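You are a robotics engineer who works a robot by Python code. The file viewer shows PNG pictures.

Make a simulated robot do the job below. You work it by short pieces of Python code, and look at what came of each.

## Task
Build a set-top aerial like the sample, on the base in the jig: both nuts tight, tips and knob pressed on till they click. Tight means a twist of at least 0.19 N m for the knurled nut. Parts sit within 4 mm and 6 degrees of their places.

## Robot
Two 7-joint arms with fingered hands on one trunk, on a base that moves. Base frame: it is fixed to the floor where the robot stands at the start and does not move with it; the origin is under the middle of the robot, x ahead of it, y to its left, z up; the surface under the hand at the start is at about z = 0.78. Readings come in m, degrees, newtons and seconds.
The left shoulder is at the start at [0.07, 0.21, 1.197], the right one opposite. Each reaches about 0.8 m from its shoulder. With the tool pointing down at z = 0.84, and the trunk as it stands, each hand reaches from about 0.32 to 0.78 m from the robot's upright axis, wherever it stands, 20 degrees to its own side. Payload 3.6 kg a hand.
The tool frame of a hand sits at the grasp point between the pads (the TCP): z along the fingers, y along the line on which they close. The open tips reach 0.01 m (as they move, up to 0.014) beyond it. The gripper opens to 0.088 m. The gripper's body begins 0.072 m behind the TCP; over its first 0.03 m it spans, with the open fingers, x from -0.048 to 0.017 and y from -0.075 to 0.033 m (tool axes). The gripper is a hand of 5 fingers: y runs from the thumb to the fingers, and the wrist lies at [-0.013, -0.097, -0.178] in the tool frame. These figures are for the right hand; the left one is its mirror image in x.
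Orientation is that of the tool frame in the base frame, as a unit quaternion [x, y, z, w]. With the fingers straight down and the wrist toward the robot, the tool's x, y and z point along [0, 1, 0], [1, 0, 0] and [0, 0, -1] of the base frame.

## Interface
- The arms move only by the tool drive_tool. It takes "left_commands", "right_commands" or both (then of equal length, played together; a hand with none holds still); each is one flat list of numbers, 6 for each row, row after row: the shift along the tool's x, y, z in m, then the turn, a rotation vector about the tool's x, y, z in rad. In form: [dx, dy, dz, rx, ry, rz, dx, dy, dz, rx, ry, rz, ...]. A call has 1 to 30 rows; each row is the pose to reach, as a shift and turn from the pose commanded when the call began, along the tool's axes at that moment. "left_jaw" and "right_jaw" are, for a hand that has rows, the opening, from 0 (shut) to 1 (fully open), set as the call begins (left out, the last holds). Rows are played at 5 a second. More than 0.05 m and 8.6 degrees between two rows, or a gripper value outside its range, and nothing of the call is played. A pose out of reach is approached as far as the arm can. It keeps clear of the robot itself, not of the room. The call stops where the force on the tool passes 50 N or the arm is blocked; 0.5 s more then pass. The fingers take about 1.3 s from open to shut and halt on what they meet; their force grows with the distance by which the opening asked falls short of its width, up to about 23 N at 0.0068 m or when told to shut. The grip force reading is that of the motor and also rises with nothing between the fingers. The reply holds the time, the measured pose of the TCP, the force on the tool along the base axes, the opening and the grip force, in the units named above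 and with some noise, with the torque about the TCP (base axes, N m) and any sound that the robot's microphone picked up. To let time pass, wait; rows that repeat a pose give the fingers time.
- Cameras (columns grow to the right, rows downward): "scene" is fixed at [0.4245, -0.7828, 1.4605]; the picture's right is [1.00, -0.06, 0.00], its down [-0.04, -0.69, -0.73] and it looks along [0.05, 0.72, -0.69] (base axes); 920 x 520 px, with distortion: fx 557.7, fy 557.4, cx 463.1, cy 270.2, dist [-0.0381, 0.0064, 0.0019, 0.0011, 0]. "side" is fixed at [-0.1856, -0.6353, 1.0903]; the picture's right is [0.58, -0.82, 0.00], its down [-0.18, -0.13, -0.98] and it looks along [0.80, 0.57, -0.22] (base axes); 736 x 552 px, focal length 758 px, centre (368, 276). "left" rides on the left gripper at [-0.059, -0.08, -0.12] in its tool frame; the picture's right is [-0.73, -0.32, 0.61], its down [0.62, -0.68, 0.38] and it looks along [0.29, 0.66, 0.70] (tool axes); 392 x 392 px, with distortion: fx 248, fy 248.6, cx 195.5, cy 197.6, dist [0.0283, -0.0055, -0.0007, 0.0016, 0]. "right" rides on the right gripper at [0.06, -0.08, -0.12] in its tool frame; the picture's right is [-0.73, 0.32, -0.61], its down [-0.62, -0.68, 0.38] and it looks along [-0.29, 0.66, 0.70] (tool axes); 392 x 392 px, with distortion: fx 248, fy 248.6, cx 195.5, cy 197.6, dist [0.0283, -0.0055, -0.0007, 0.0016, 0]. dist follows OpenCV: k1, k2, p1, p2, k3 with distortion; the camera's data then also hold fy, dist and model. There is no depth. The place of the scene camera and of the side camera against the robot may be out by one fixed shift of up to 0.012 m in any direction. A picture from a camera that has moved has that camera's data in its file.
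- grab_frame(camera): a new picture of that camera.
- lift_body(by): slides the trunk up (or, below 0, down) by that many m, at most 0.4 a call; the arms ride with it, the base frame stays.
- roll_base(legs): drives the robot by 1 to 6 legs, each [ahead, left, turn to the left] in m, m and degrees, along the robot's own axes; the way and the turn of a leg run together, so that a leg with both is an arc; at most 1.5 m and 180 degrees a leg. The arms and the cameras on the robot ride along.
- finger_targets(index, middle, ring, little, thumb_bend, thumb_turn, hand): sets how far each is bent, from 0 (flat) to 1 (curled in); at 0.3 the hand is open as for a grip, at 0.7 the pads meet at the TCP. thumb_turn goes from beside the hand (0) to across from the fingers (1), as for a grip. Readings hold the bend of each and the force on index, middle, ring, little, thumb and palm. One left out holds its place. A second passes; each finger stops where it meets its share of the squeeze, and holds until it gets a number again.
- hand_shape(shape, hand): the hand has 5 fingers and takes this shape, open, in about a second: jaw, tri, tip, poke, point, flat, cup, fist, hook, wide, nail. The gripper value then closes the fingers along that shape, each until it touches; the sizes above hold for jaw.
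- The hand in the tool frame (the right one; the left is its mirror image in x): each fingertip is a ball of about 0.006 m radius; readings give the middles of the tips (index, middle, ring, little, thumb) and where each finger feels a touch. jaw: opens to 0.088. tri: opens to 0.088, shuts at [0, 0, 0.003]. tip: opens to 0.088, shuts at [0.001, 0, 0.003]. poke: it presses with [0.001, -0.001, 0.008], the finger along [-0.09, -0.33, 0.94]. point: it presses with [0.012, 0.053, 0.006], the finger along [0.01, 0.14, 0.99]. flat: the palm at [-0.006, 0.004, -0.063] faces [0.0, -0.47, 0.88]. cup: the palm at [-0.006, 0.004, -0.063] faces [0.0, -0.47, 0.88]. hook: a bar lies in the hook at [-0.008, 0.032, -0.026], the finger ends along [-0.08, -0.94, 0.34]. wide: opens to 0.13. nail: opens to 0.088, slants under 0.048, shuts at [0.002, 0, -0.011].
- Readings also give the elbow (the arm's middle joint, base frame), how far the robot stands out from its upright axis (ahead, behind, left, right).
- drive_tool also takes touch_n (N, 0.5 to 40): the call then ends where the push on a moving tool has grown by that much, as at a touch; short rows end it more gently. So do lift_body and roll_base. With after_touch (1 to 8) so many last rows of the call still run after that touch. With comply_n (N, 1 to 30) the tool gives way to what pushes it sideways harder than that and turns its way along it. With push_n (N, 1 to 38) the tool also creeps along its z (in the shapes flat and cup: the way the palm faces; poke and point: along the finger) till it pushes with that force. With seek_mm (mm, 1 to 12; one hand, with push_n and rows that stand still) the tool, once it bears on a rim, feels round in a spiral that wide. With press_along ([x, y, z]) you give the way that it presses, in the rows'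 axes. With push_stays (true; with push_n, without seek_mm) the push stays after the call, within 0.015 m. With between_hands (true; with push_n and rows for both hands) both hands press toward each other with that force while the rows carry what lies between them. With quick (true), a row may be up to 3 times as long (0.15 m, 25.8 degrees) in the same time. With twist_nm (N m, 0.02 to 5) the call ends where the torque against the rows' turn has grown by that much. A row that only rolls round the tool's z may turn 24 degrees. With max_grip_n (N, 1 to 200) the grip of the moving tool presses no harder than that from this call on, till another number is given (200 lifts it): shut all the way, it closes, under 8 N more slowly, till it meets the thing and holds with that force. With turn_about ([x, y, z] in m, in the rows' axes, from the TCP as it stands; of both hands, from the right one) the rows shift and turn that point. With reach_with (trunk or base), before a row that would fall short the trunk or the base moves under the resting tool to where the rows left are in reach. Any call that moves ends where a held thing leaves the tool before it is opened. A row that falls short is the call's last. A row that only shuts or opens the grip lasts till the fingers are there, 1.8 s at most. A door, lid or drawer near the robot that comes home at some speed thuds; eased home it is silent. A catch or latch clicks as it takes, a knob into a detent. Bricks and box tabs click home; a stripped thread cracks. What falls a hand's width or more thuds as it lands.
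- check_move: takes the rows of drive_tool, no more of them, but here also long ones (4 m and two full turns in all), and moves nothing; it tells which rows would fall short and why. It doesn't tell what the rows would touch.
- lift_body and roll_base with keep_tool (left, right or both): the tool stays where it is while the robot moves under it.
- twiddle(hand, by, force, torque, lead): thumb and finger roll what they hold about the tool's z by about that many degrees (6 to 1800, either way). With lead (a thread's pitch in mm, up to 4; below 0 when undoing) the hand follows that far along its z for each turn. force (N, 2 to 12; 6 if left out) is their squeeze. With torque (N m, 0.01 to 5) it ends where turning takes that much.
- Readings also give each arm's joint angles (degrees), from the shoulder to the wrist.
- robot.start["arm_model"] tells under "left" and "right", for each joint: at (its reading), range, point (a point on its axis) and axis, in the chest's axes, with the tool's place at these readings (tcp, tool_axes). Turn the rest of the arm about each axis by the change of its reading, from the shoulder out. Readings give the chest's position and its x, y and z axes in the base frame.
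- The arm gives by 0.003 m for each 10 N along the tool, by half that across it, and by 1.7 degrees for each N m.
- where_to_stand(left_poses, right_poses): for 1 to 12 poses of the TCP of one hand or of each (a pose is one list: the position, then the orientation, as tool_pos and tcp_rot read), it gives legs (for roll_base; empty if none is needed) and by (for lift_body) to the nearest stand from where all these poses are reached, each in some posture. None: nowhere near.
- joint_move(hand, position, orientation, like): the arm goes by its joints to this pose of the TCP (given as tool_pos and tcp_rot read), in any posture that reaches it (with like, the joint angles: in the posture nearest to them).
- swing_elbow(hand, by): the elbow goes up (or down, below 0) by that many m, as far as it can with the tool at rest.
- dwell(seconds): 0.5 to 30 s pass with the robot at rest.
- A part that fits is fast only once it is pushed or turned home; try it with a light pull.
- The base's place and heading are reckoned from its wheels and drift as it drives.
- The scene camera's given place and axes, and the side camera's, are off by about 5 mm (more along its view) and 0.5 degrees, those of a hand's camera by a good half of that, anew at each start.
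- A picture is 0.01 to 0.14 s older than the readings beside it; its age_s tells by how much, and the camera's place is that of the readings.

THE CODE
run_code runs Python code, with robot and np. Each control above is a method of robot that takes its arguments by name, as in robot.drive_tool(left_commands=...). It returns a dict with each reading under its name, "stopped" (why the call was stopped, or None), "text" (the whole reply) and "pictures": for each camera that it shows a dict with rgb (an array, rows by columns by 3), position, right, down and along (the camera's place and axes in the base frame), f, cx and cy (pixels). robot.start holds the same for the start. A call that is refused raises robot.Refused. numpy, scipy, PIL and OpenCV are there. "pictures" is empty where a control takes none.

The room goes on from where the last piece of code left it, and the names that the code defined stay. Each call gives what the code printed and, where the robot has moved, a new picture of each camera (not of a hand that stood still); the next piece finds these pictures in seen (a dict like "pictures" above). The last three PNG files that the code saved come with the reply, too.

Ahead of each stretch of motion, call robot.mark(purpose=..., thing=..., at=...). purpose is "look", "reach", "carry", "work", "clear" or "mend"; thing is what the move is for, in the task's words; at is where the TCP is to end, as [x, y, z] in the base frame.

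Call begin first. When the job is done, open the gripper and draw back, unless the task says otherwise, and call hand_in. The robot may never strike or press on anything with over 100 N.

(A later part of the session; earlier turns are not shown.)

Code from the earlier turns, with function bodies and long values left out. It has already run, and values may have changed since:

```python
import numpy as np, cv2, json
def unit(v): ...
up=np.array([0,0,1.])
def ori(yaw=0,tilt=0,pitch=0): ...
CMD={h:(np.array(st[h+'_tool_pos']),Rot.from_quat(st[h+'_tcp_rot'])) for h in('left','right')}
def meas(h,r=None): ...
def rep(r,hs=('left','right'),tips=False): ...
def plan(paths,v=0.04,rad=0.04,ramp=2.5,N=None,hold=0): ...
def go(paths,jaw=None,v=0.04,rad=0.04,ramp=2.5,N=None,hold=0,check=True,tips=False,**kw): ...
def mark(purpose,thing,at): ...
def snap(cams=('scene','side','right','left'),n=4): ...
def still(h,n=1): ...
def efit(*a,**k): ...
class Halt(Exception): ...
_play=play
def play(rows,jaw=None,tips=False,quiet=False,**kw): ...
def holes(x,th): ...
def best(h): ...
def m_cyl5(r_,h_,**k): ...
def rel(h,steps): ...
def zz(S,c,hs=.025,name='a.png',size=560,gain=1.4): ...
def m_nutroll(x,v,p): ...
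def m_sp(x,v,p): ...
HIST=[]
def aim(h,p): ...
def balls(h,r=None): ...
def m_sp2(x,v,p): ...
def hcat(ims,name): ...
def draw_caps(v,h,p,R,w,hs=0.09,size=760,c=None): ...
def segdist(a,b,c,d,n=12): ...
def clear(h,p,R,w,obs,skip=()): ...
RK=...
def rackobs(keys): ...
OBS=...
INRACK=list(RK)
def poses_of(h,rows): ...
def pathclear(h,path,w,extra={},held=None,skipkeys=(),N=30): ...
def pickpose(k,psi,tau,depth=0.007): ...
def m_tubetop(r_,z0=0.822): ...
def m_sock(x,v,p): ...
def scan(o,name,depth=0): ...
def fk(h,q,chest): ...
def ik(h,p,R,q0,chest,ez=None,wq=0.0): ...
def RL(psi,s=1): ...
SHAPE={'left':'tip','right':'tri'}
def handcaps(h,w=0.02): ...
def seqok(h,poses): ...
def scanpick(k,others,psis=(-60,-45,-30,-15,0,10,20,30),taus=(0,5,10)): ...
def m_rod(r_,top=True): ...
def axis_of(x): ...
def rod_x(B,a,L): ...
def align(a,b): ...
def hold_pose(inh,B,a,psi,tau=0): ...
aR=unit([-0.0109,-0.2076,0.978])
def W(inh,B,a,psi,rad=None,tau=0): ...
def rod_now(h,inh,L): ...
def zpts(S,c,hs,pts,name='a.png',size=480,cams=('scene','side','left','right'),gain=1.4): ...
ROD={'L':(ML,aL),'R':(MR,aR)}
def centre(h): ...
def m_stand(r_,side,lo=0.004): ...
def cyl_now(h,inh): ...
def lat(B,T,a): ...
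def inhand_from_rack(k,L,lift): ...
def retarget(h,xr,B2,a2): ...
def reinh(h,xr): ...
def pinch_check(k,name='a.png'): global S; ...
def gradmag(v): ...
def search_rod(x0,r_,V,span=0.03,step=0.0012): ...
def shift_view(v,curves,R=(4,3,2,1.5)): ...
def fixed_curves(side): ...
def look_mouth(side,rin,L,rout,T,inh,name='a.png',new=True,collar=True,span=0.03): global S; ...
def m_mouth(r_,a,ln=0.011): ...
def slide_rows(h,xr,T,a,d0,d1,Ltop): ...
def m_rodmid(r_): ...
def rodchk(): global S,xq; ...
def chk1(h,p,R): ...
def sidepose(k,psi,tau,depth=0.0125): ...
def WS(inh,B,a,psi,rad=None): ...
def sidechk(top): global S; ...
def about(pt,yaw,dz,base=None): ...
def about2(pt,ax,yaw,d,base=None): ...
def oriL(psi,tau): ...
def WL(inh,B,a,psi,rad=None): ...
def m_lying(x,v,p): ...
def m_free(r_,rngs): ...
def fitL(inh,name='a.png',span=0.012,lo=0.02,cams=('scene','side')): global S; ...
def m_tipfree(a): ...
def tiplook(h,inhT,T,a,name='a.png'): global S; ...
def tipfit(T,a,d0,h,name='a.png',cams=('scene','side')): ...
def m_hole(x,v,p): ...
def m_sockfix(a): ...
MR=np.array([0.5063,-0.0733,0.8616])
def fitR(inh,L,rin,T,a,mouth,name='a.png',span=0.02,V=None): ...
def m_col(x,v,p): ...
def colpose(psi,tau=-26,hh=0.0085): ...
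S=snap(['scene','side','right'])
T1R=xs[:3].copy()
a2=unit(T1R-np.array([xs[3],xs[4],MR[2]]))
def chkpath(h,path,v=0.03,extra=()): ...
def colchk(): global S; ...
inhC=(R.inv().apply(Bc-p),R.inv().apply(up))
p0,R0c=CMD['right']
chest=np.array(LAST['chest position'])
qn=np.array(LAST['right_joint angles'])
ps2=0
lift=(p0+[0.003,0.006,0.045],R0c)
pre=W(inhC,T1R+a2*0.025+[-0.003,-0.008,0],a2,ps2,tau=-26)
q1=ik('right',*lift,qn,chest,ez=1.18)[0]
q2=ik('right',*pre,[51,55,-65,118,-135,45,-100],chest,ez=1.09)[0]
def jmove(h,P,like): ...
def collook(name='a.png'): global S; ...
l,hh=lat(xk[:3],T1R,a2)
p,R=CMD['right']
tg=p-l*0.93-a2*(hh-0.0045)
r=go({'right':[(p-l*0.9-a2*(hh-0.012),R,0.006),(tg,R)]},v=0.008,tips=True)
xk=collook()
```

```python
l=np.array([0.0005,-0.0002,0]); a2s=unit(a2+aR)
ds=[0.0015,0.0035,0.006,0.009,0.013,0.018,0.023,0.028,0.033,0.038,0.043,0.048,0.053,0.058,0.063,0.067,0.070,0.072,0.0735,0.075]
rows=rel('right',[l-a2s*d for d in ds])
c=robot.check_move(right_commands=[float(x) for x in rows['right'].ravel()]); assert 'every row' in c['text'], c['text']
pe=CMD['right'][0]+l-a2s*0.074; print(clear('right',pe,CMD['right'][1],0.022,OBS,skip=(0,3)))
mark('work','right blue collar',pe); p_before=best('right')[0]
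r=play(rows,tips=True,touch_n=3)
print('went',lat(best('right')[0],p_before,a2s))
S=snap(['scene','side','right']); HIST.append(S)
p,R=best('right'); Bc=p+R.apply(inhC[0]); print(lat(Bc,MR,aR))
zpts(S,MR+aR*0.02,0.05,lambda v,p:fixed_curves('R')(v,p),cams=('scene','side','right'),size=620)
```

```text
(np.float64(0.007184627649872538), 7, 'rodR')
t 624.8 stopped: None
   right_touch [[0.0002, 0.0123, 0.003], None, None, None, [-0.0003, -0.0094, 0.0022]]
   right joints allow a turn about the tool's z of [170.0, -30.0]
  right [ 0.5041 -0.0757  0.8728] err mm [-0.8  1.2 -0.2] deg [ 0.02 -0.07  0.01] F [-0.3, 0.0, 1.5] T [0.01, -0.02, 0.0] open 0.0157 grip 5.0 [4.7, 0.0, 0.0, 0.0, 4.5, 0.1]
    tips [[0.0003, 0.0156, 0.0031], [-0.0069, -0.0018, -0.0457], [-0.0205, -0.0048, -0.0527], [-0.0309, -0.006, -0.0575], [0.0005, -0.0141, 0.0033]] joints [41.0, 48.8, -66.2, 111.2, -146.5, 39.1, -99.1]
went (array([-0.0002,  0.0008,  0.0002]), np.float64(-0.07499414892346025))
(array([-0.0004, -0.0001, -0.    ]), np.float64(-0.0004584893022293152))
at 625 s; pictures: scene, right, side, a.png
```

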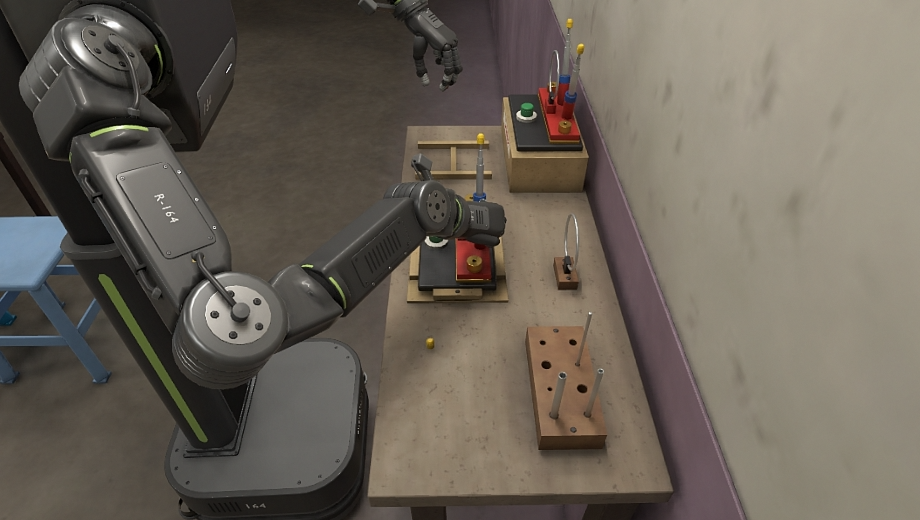

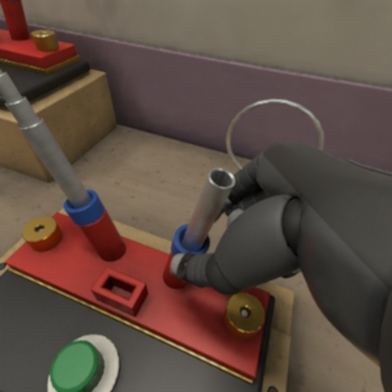

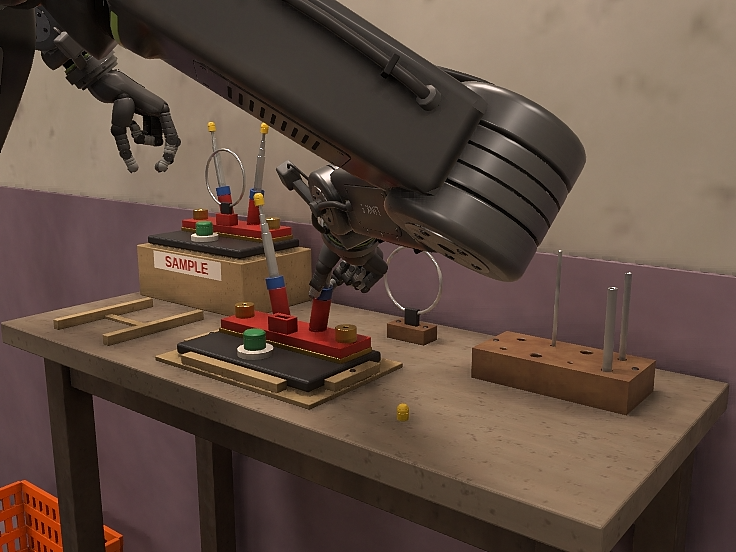

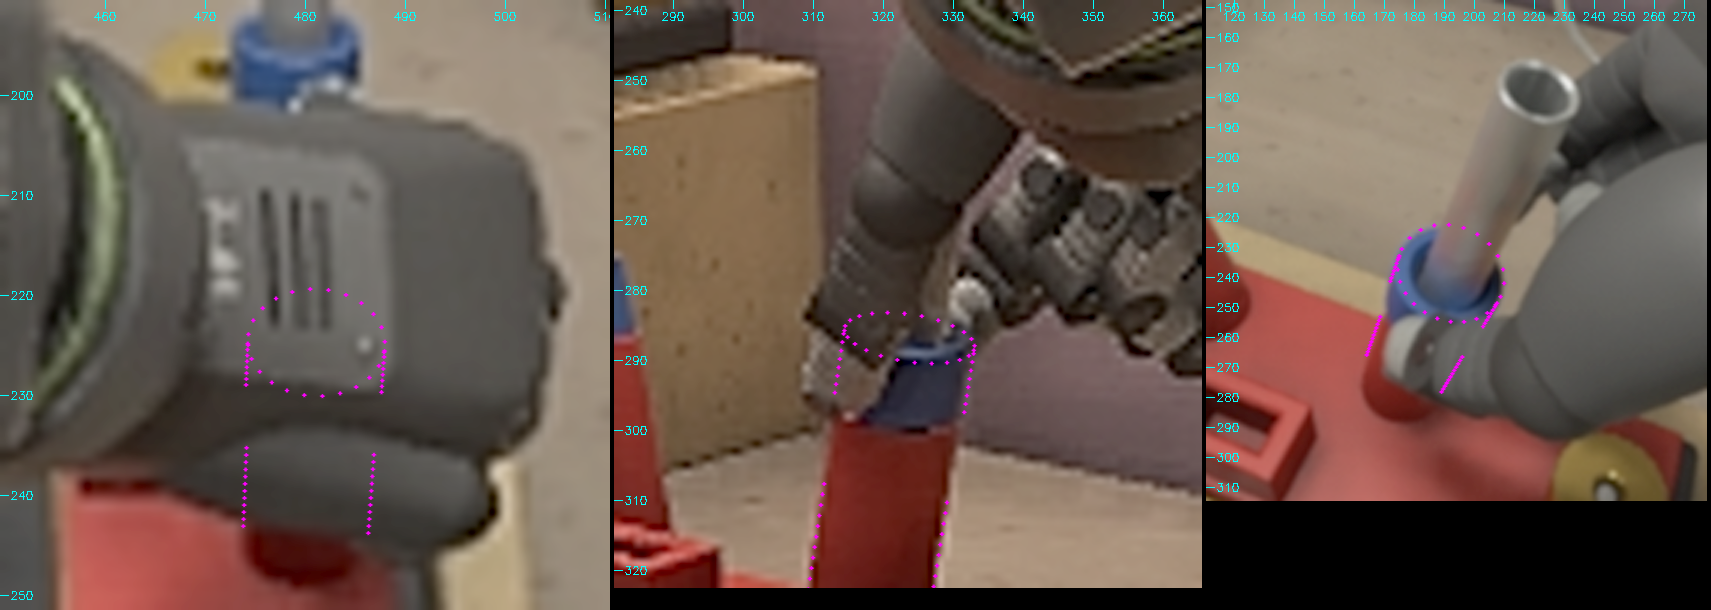

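```python
p,R=CMD['right']; zt=R.apply([0,0,1])
pp,RR=pickpose('2b',3,0,0.009)
path=[(p-zt*0.035,R,0.02),((0.54,-0.26,0.955),ori(2,-12),0.1),(pp+[0,0,0.042],RR)]
pathclear('right',path,0.034)
rows=plan({'right':path},v=0.036)['right']; rows=np.vstack([np.zeros((1,6)),rows])
c=robot.check_move(right_commands=[float(x) for x in rows.ravel()]); assert 'every row' in c['text'], c['text']
print(seqok('right',[q[:2] for q in path]+[(pp,RR),(pp+[0,0,0.05],RR)]))
mark('reach','second tube of the right whip',pp+[0,0,0.042])
r=play({'right':rows},jaw={'right':0.034},tips=True); print(r['right_elbow'])
r=robot.hand_shape(shape='tri',hand='right'); SHAPE['right']='tri'; rep(r,['right'],True)
xt=pinch_check('2b'); print(xt)
xs=efit(m_stand(0.0061,'R',lo=0.018),[*T1R,*MR[:2]],[S['scene'],S['side']],prior=[.002,.002,.002,.001,.001]); print(xs,lat(xs[:3],MR,aR))
zpts(S,MR+aR*0.04,0.05,lambda v,p:m_stand(0.0061,'R',lo=0.018)(xs,v,p),cams=('scene','side'),size=620,name='b.png')
```

```text
clear mm [(np.float64(8.3), 7, 'rodR', 0), (np.float64(22.9), 0, '3b', 29), (np.float64(33.9), 1, '4a', 22), (np.float64(35.0), 0, '2b', 26)]
(True, 'every row is in reach')
t 629.3 stopped: None
   right joints allow a turn about the tool's z of [50.0, 0.0]
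  right [ 0.5756 -0.3989  0.9376] err mm [ 1.1 -1.9 -2.1] deg [ 0.25 -0.07 -0.08] F [0.4, -0.3, -0.2] T [-0.01, 0.03, -0.02] open 0.0318 grip 0.0 [0.1, 0.1, 0.1, 0.1, 0.0, 0.1]
    tips [[-0.0003, 0.0229, 0.004], [-0.0074, -0.0042, -0.0396], [-0.0208, -0.006, -0.0461], [-0.0312, -0.0068, -0.0519], [-0.0005, -0.0242, 0.0033]] joints [61.3, 68.9, -67.4, 90.0, -112.9, 50.3, -158.2]
[0.1952, -0.488, 1.1451]
t 630.2 stopped: None
  right [ 0.5762 -0.3989  0.9377] err mm [ 1.7 -1.9 -2. ] deg [ 0.25 -0.07 -0.08] F [-0.6, 0.2, 0.2] T [0.01, 0.01, 0.02] open 0.0806 grip 0.1 [0.0, 0.0, 0.0, 0.0, 0.0, 0.0]
    tips [[0.0064, 0.0473, 0.0035], [-0.007, 0.0439, 0.0039], [-0.0208, -0.006, -0.0461], [-0.0312, -0.0068, -0.0519], [0.0002, -0.0503, 0.0011]] joints [61.2, 69.1, -67.4, 90.2, -112.9, 50.3, -158.1]
all [ 0.574  -0.3974  0.9021] top in tool mm [ 1.9 -1.1 35.3]
hand cam [ 0.5731 -0.3968  0.9037] top in tool mm [ 3.1 -1.  33.4]
[ 0.574  -0.3974  0.9021  0.5739 -0.3974]
[ 0.5053 -0.0879  0.931   0.5062 -0.0739] (array([-0.0002,  0.0001,  0.    ]), np.float64(0.07093730600927411))
at 630 s; pictures: scene, right, side, a.png, b.png
```

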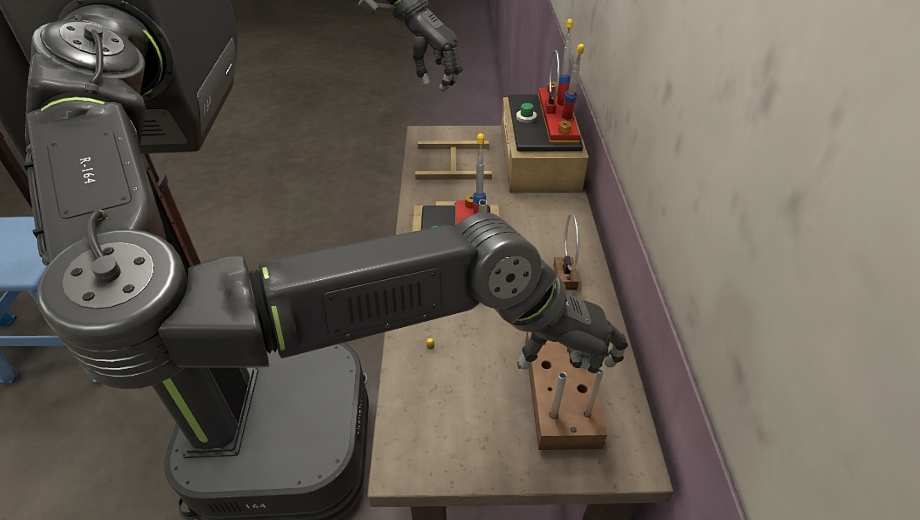

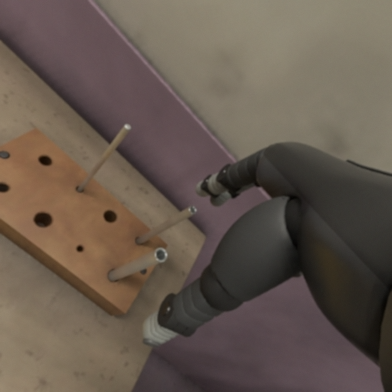

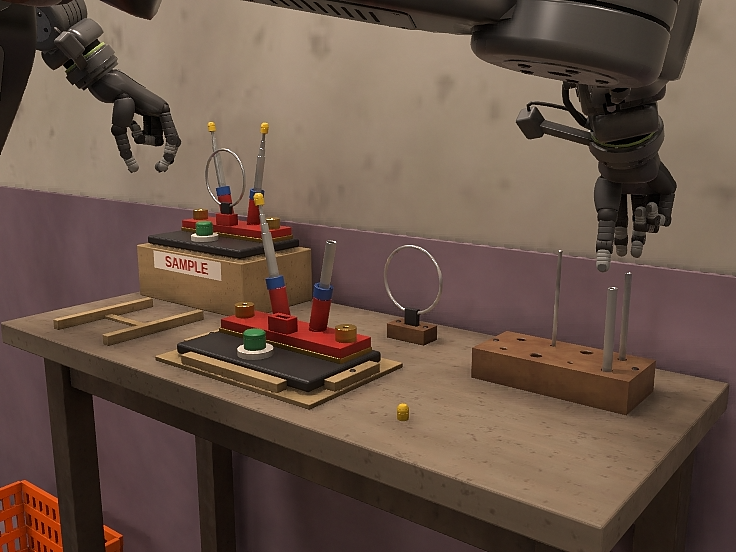

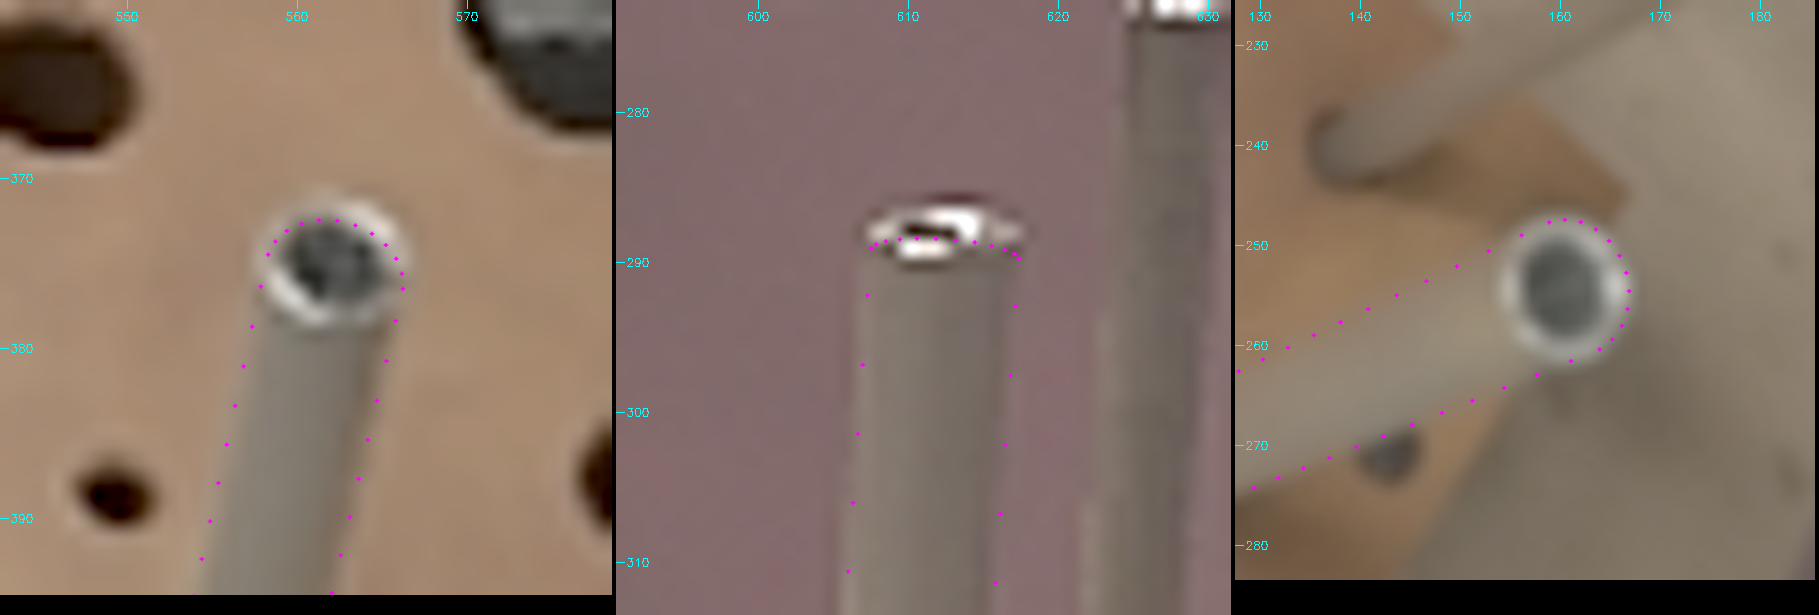

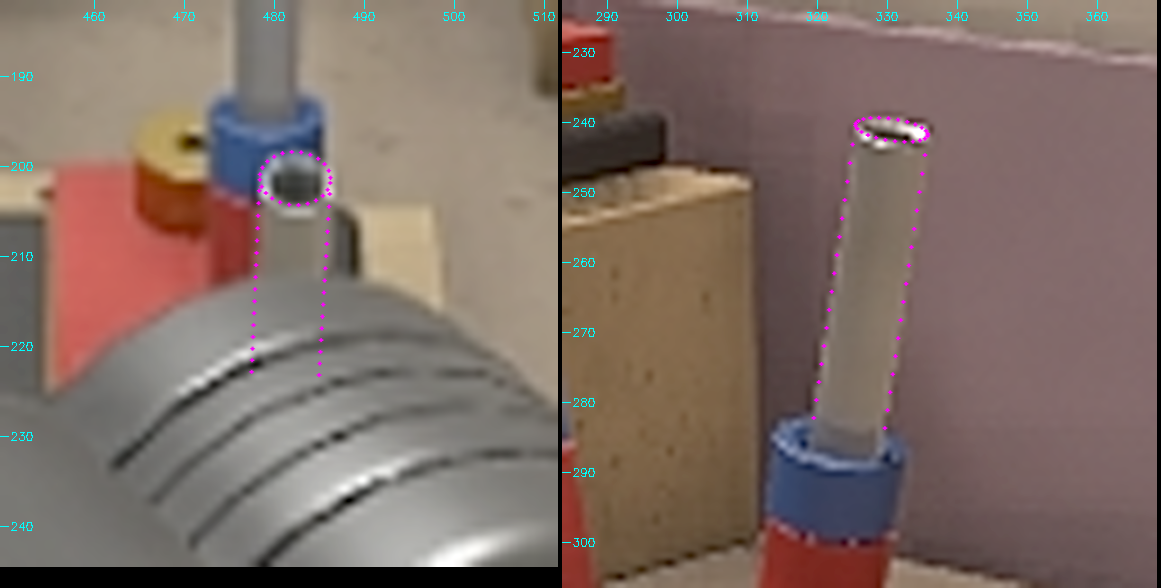

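```python
T1R=xs[:3].copy(); RK['2b']=(0.574,-0.3974,0.9037,0.0048)
p,R=CMD['right']; tg=np.array([0.5722,-0.397,0.8975])
mark('reach','second tube of the right whip',tg)
r=go({'right':[(tg+[0,0,0.025],R,0.008),(tg,R)]},jaw={'right':0.018},N=9,ramp=4,tips=True)
xt=pinch_check('2b'); p,R=best('right'); print(centre('right'),R.inv().apply(np.array([0.574,-0.3974,centre('right')[2]])-p))
```

```text
t 632.9 stopped: None
   right joints allow a turn about the tool's z of [110.0, 0.0]
  right [ 0.5721 -0.3984  0.8984] err mm [-0.1 -1.4  0.9] deg [ 0.25 -0.07 -0.08] F [-0.9, -0.1, 0.2] T [-0.01, 0.01, 0.03] open 0.0166 grip 0.1 [0.0, 0.0, 0.0, 0.0, 0.1, 0.0]
    tips [[0.0068, 0.0147, 0.0038], [-0.0072, 0.0153, 0.0041], [-0.0212, -0.0056, -0.0465], [-0.0312, -0.0068, -0.0519], [-0.0002, -0.0155, 0.0035]] joints [57.2, 67.8, -68.9, 88.5, -115.7, 45.1, -156.6]
all [ 0.5738 -0.3968  0.9039] top in tool mm [ 1.4  2.1 -5.7]
hand cam [ 0.5738 -0.3969  0.9037] top in tool mm [ 1.2  2.5 -5.7]
[ 0.5715 -0.3985  0.8945] [0.0007 0.0023 0.0037]
at 633 s; pictures: scene, right, side, a.png
```

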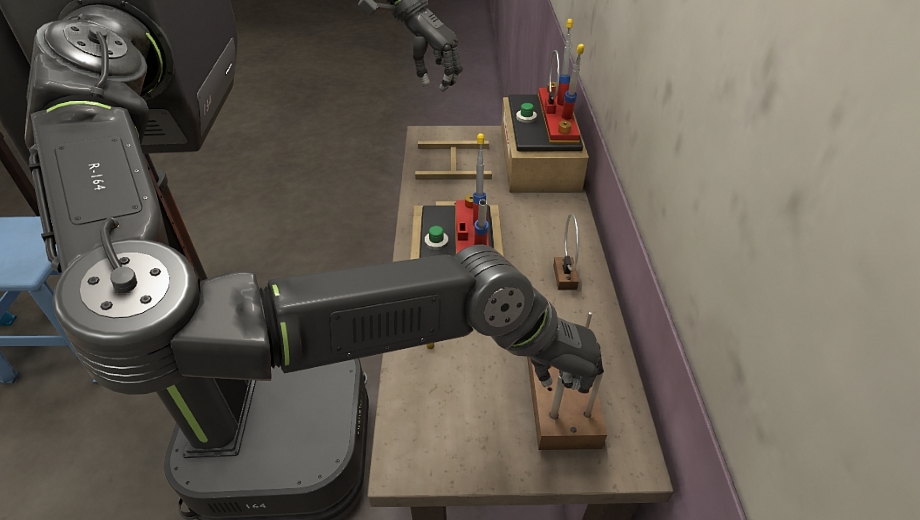

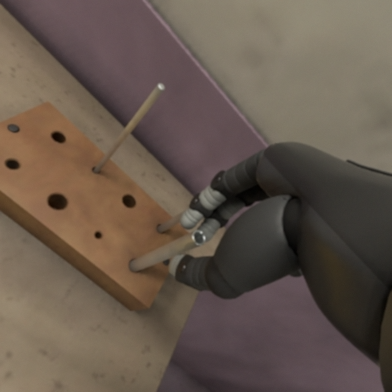

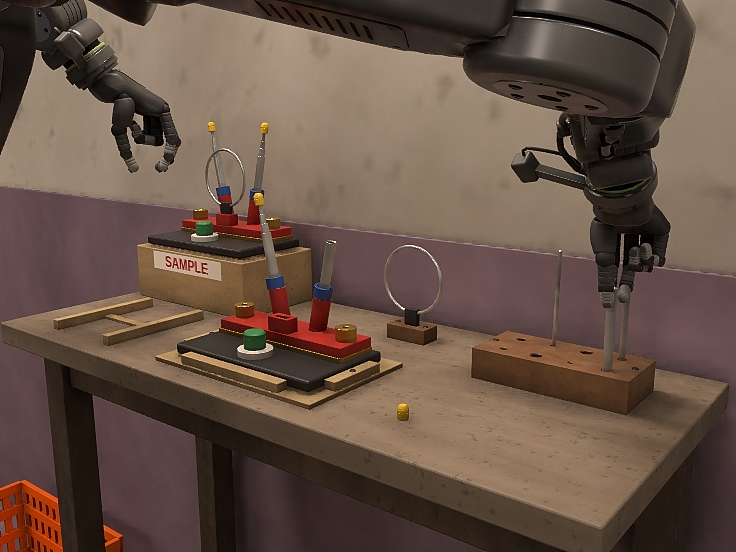

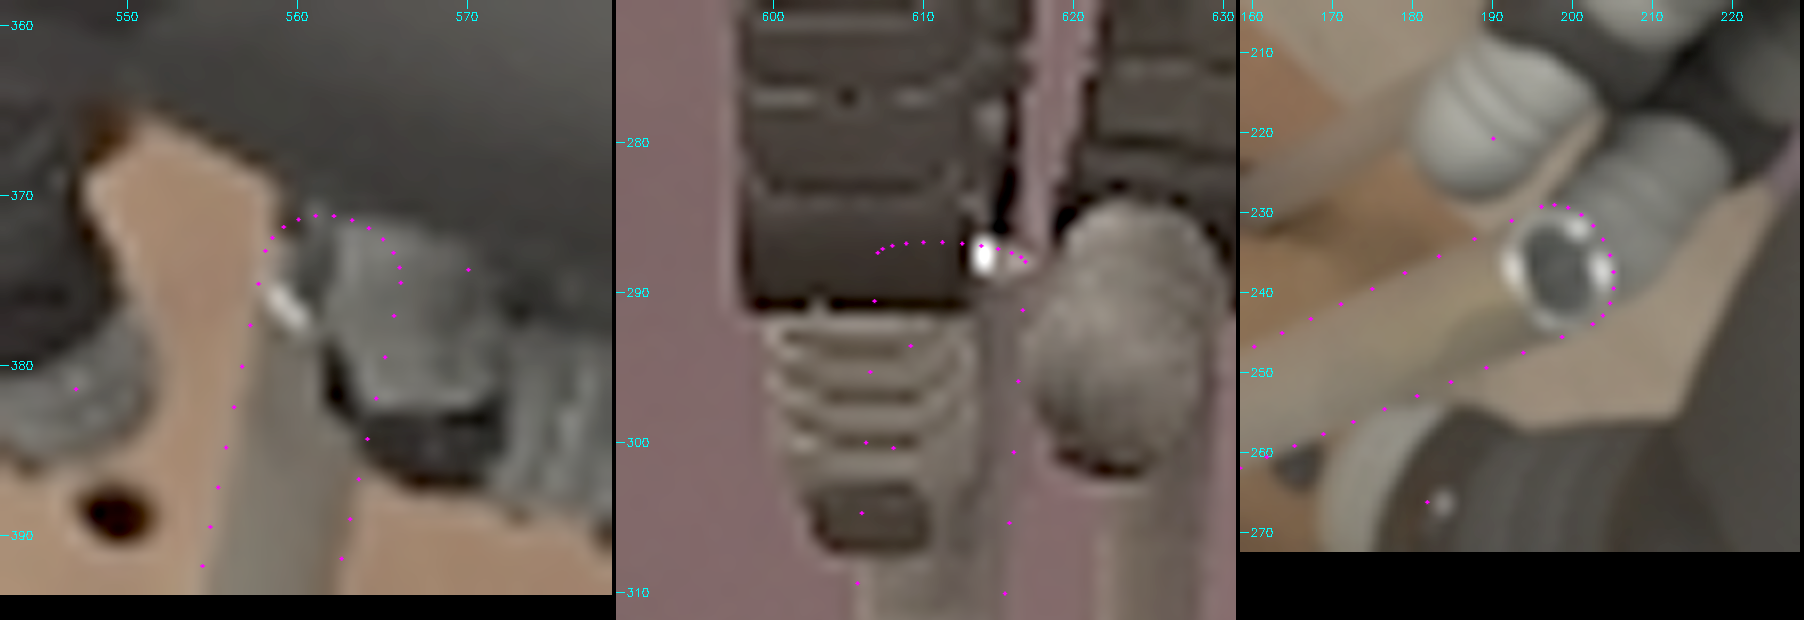

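```python
r=play(still('right',4),jaw={'right':0.0},max_grip_n=3.5,tips=True)
assert min(np.array(r['right_finger forces'])[[0,1,4]])>0.5
p,R=CMD['right']
mark('carry','second tube of the right whip',p+[0,0,0.043])
r=play(rel('right',[(0,0,0.003),(0,0,0.010),(0,0,0.02),(0,0,0.031),(0,0,0.039),(0,0,0.043)]),tips=True)
S=snap(['scene','side','right']); HIST.append(S)
L2=0.1146
inh,B,a,xt=inhand_from_rack('2b',L2,0.043)
x0r=rod_now('right',inh,L2)
zpts(S,B+a*0.05,0.07,lambda v,p:m_rod(0.0048)(x0r,v,p),cams=('scene','side','right'),size=620)
```

```text
t 634.5 stopped: None
   left_mean force [-0.1, 0.07, 0.13]
   right_mean force [0.17, 0.01, 0.14]
   right_touch [[0.0036, 0.0015, 0.0016], [-0.0045, 0.0038, 0.0035], None, None, [-0.001, -0.0057, 0.0032]]
   right joints allow a turn about the tool's z of [110.0, 0.0]
  right [ 0.5723 -0.3979  0.8985] err mm [ 0.1 -0.9  1. ] deg [ 0.25 -0.07 -0.08] F [-0.3, -0.6, -0.1] T [-0.02, -0.01, -0.01] open 0.0001 grip 2.9 [2.0, 4.1, 0.1, 0.0, 4.5, 0.0]
    tips [[0.0074, 0.0019, 0.0031], [-0.007, 0.0068, 0.0035], [-0.0215, -0.0047, -0.0507], [-0.0308, -0.0064, -0.0551], [-0.0002, -0.0092, 0.0021]] joints [57.3, 67.7, -68.9, 88.6, -115.8, 45.2, -156.5]
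t 636.2 stopped: None
   right_touch [[0.0039, 0.0007, 0.003], [-0.005, 0.0037, 0.0044], None, None, [-0.0009, -0.0037, 0.0027]]
   right joints allow a turn about the tool's z of [50.0, 0.0]
  right [ 0.5719 -0.3961  0.9391] err mm [-0.3  0.9 -1.4] deg [ 0.08 -0.08 -0.08] F [0.1, -0.4, 0.3] T [0.02, 0.01, -0.01] open 0.0001 grip 3.5 [1.6, 4.0, 0.0, 0.0, 4.7, 0.0]
    tips [[0.0084, 0.0017, 0.0045], [-0.007, 0.0068, 0.0035], [-0.0215, -0.0047, -0.0507], [-0.0293, -0.0055, -0.0555], [0.0016, -0.0085, 0.0037]] joints [60.7, 69.5, -66.9, 91.6, -113.5, 50.7, -157.1]
top [ 0.5708 -0.3966  0.9444  0.5738 -0.3958] inh (array([0.0004, 0.0018, 0.1096]), array([-0.003 , -0.0247, -0.9997])) top in hand [ 0.0001 -0.001  -0.005 ]
at 636 s; pictures: scene, right, side, a.png
```

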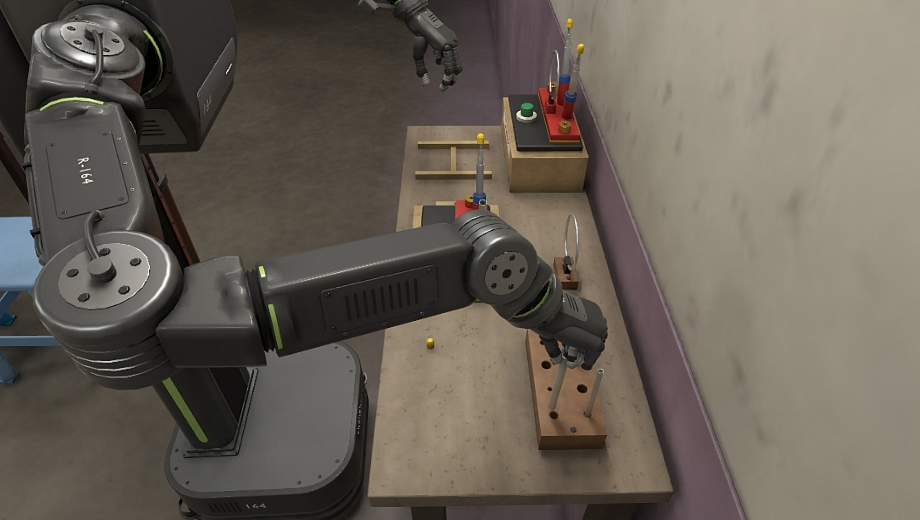

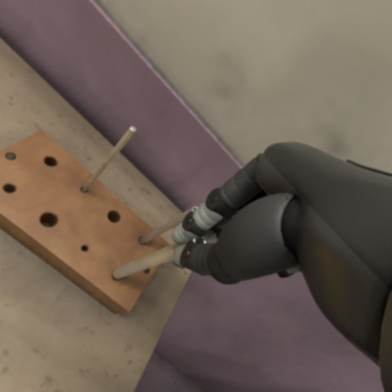

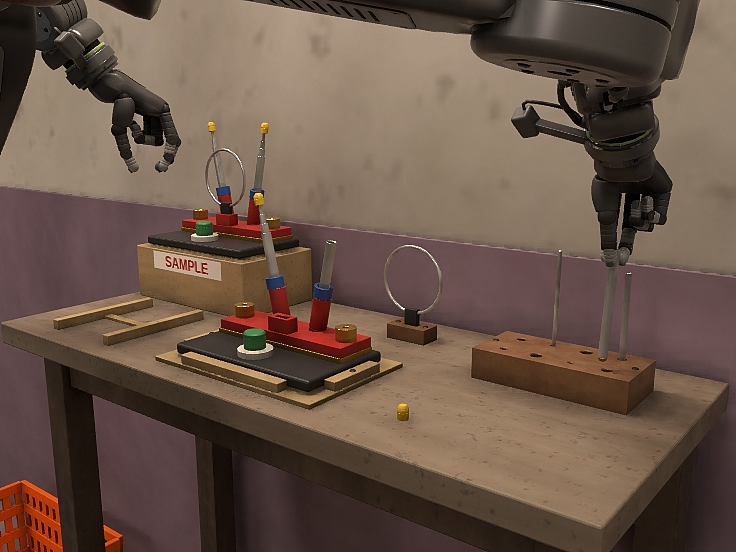

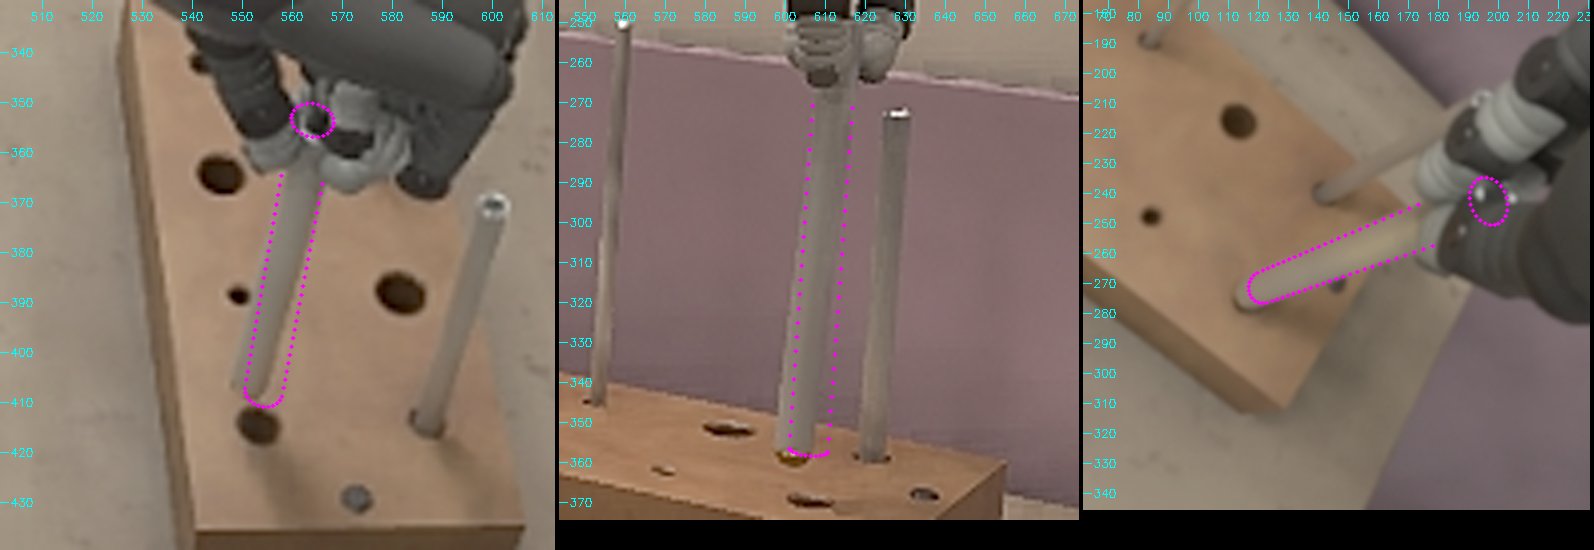

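```python
INRACK.remove('2b')
V=[S['scene'],S['side'],S['right']]
xr=efit(m_rod(0.0048,top=False),search_rod(x0r,0.0048,V,span=0.012),V,Rs=(2,1.5,1.2),prior=[.003,.003,.002,.005,.005,.001]); inh=reinh('right',xr); print(xr,inh)
a2=unit(T1R-np.array([0.5062,-0.0739,MR[2]])); a2=unit(a2+aR); print(a2)
psi=14
path=[W(inh,(0.565,-0.375,0.87),up,4,0.03),W(inh,(0.52,-0.18,0.955),unit(up+a2),10,0.08),W(inh,T1R+a2*0.014,a2,psi)]
pathclear('right',path,0.006,held=(inh[0],inh[0]+inh[1]*L2,0.0048))
print(chkpath('right',path,0.03,[W(inh,T1R-a2*0.05,a2,psi),W(inh,T1R-a2*0.105,a2,psi)]))
mark('carry','second tube of the right whip',path[-1][0])
r=go({'right':path},v=0.03,tips=True); print(r['right_elbow'])
xr,xm=look_mouth('R',0.0048,L2,0.0061,T1R,inh)
```

```text
[ 0.5703 -0.3931  0.8301  0.002  -0.0039  0.1146] (array([ 0.0033, -0.0014,  0.1093]), array([-0.0376,  0.0178, -0.9991]))
[-0.0119 -0.2029  0.9791]
clear mm [(np.float64(3.4), 'held', 'rodR', 29), (np.float64(36.7), 6, '3b', 0), (np.float64(59.5), 'held', '4a', 7), (np.float64(75.5), 'held', 'sockR', 29)]
every row is in reach
t 639.5 stopped: None
   right_touch [[0.0039, 0.001, 0.0032], [-0.0047, 0.0038, 0.0041], None, None, [-0.0009, -0.0041, 0.0025]]
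   right joints allow a turn about the tool's z of [120.0, -30.0]
  right [ 0.501  -0.111   1.0515] err mm [-2.1  1.3 -0.4] deg [ 0.12  0.05 -0.05] F [0.4, 0.3, -0.4] T [-0.02, 0.02, 0.0] open 0.0001 grip 3.3 [2.0, 5.0, 0.0, 0.0, 4.9, 0.1]
    tips [[0.0084, 0.0017, 0.0045], [-0.007, 0.0068, 0.0035], [-0.0215, -0.0047, -0.0507], [-0.0293, -0.0055, -0.0555], [0.0016, -0.0085, 0.0037]] joints [80.2, 52.6, -74.3, 123.9, -121.8, 70.6, -117.2]
[0.2768, -0.4351, 1.1693]
hand view shift 0.45 -0.03
pred [ 0.5024 -0.0892  0.9444 -0.0012 -0.0209  0.1146] 
fit  [ 0.5027 -0.0903  0.9444  0.0006 -0.0195  0.1146] [  0.3285 -11.0177]
mouth [ 0.5057 -0.0876  0.931 ] lat,h (array([-0.0029,  0.0001, -0.    ]), np.float64(0.013693440201679414))
at 640 s; pictures: scene, right, side, a.png
```

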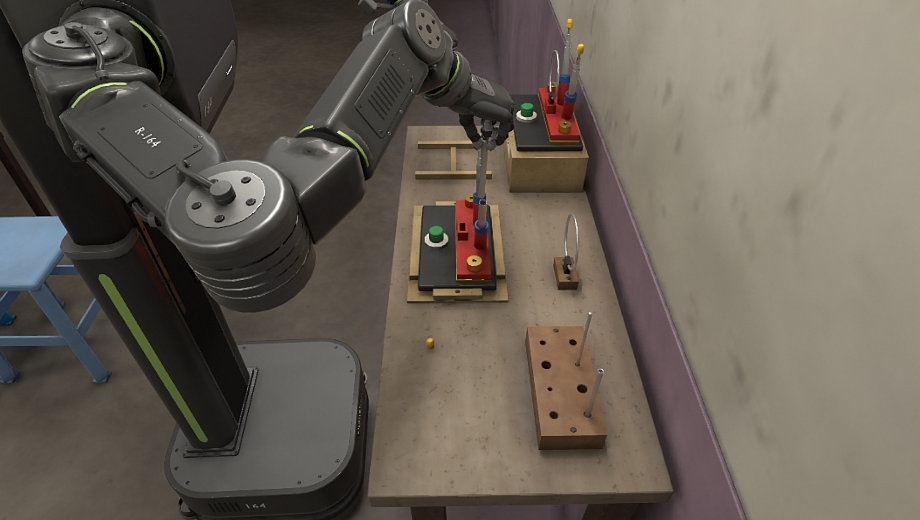

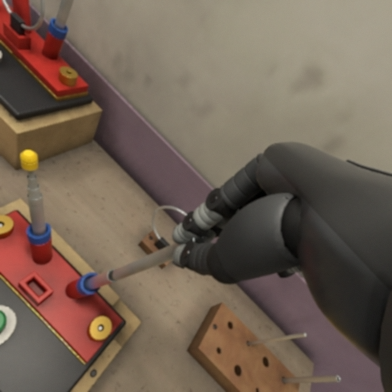

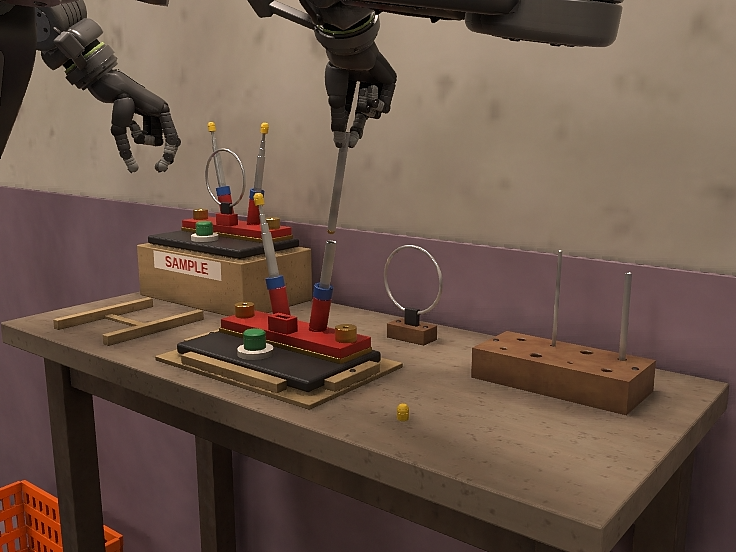

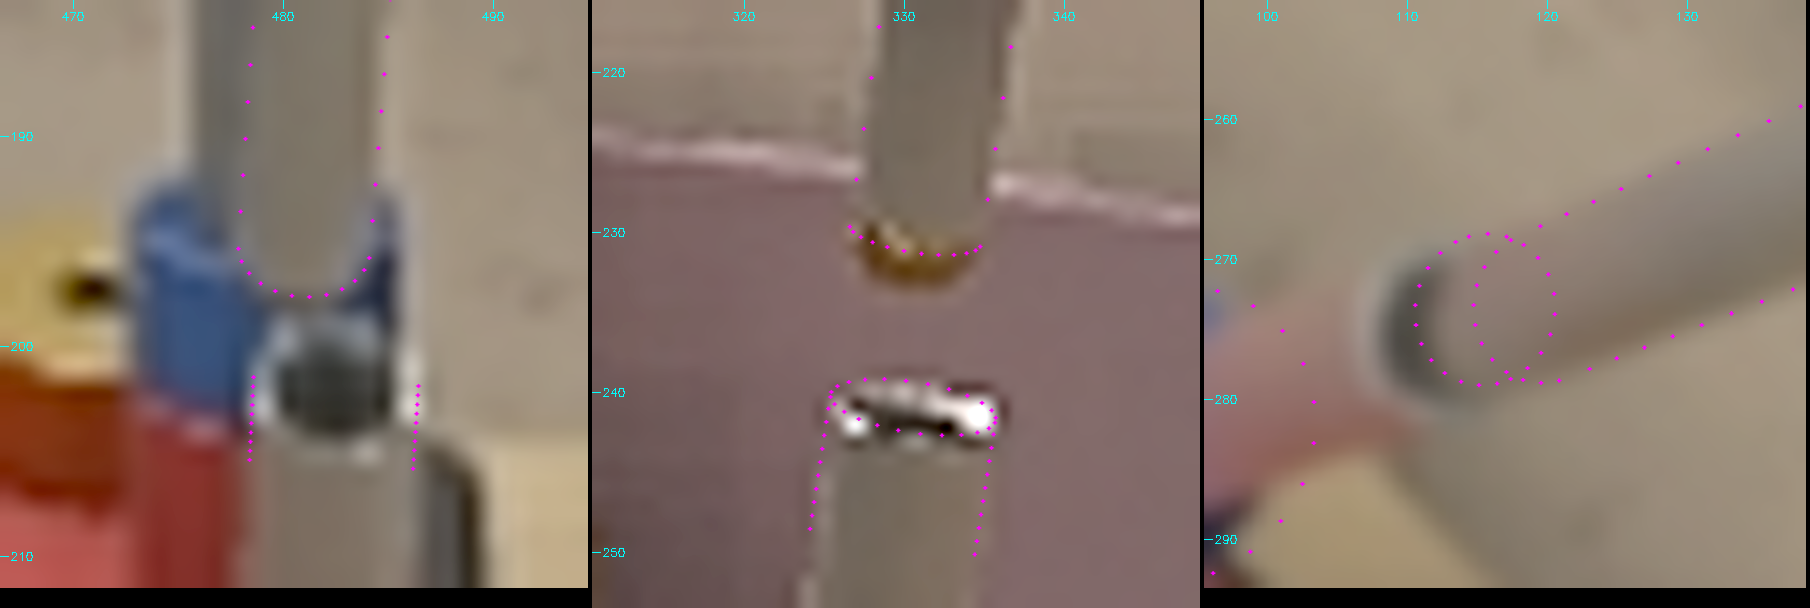

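```python
inh=reinh('right',xr)
d=np.array([0.0020,-0.0002,0])-a2*0.0065
r=play(rel('right',[d*0.5,d*0.9,d]),tips=True)
xr,xm=look_mouth('R',0.0048,L2,0.0061,T1R,inh,span=0.006,collar=False)
```

```text
t 640.4 stopped: None
   right_touch [[0.0049, 0.0013, 0.0028], [-0.004, 0.0043, 0.0042], None, None, [-0.0009, -0.0036, 0.0027]]
   right joints allow a turn about the tool's z of [120.0, -30.0]
  right [ 0.5054 -0.1107  1.0458] err mm [0.2 0.5 0.2] deg [ 0.12  0.05 -0.05] F [0.6, 0.2, -0.5] T [0.0, 0.0, 0.01] open 0.0001 grip 3.6 [2.0, 4.9, 0.0, 0.0, 4.7, 0.1]
    tips [[0.0084, 0.0017, 0.0045], [-0.007, 0.0068, 0.0035], [-0.0215, -0.0047, -0.0507], [-0.0293, -0.0055, -0.0555], [0.0016, -0.0085, 0.0037]] joints [79.6, 52.2, -74.7, 123.1, -122.6, 69.9, -117.3]
pred [ 0.5072 -0.0905  0.9385  0.0006 -0.0195  0.1146] 
fit  [ 0.5055 -0.0897  0.9375  0.0004 -0.0197  0.1146] [  0.2492 -11.1648]
mouth [ 0.5043 -0.0888  0.9312] lat,h (array([0.0013, 0.0004, 0.0001]), np.float64(0.006312832859794765))
at 640 s; pictures: scene, right, side, a.png
```

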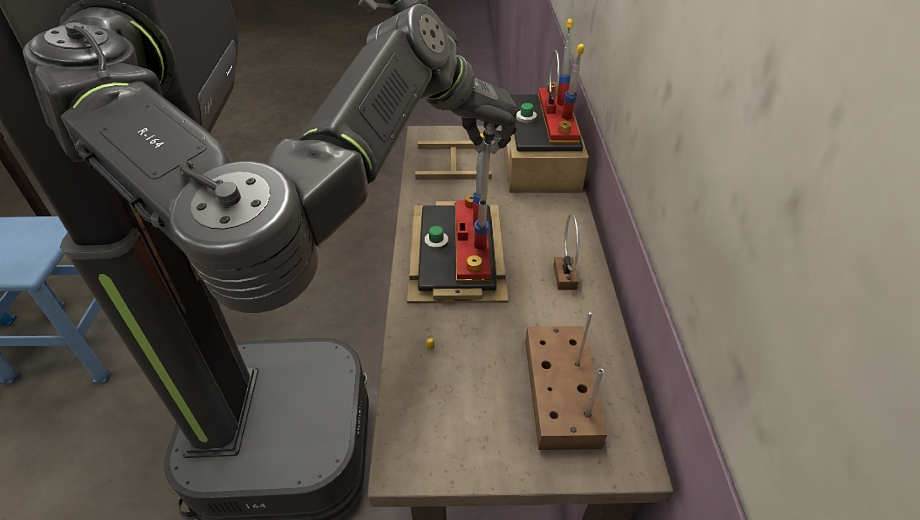

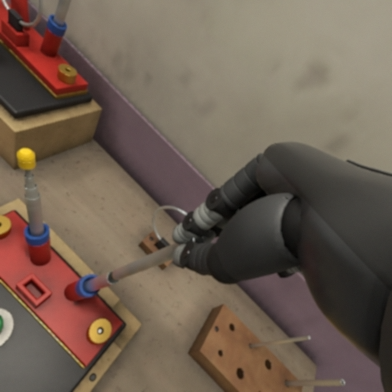

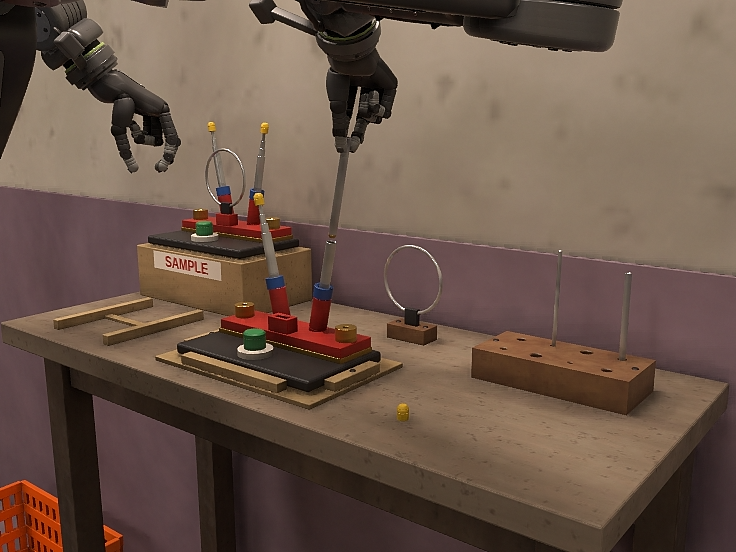

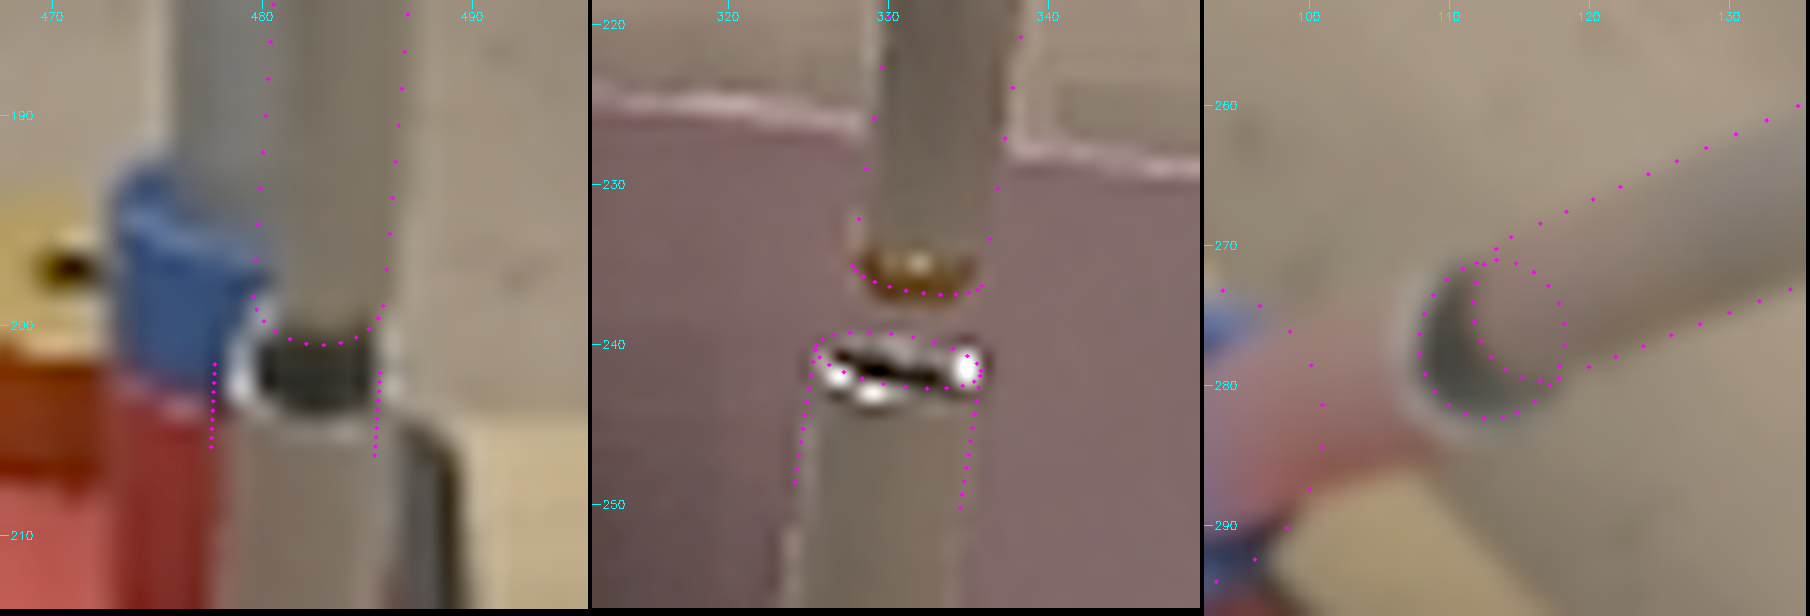

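```python
import inspect
print(xr, T1R, a2, L2)
print(meas('right'))
```

```text
[ 0.5055 -0.0897  0.9375  0.0004 -0.0197  0.1146] [ 0.5053 -0.0879  0.931 ] [-0.0119 -0.2029  0.9791] 0.1146
(array([ 0.5054, -0.1107,  1.0458]), Rotation.from_matrix(array([[-0.2384,  0.9704,  0.0375],
                            [ 0.958 ,  0.2286,  0.1732],
                            [ 0.1596,  0.0772, -0.9842]])))
at 640 s; pictures: none, as the robot has not moved
```

```python
inh2=reinh('right',xr)
xr,xm=look_mouth('right',0.0048,L2,0.006,T1R,inh2,span=0.01)
print(lat(xr[:3],T1R,a2), axis_of(xr))
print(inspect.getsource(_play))
```

```text
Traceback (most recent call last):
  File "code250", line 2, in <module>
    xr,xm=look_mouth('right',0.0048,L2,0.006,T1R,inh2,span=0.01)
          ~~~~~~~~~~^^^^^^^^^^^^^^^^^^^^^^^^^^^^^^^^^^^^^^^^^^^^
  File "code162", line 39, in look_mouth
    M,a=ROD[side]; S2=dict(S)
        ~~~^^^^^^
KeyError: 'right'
at 640 s; pictures: none, as the robot has not moved
```

```python
print(ROD.keys(), OBS.keys())
xr,xm=look_mouth('R',0.0048,L2,0.006,T1R,inh2,span=0.01)
print(lat(xr[:3],T1R,a2), axis_of(xr))
```

```text
dict_keys(['L', 'R']) dict_keys(['sockL', 'sockR', 'box', 'nutL', 'nutR', 'ring0', 'ring1', 'ring2', 'ring3', 'ring4', 'ring5', 'ring6', 'ring7', 'ring8', 'ring9', 'ring10', 'ring11', 'rodL', 'rodR'])
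hand view shift -0.93 1.54
pred [ 0.5055 -0.0897  0.9375  0.0004 -0.0197  0.1146] 
fit  [ 0.5065 -0.0893  0.9385 -0.0005 -0.0199  0.1146] [ -0.3074 -11.2353]
mouth [ 0.5054 -0.0882  0.9312] lat,h (array([0.0012, 0.0004, 0.0001]), np.float64(0.007285441946729604))
(array([0.0014, 0.0002, 0.0001]), np.float64(0.007564927210374156)) [-0.0053 -0.1948  0.9808]
at 640 s; pictures: a.png
```

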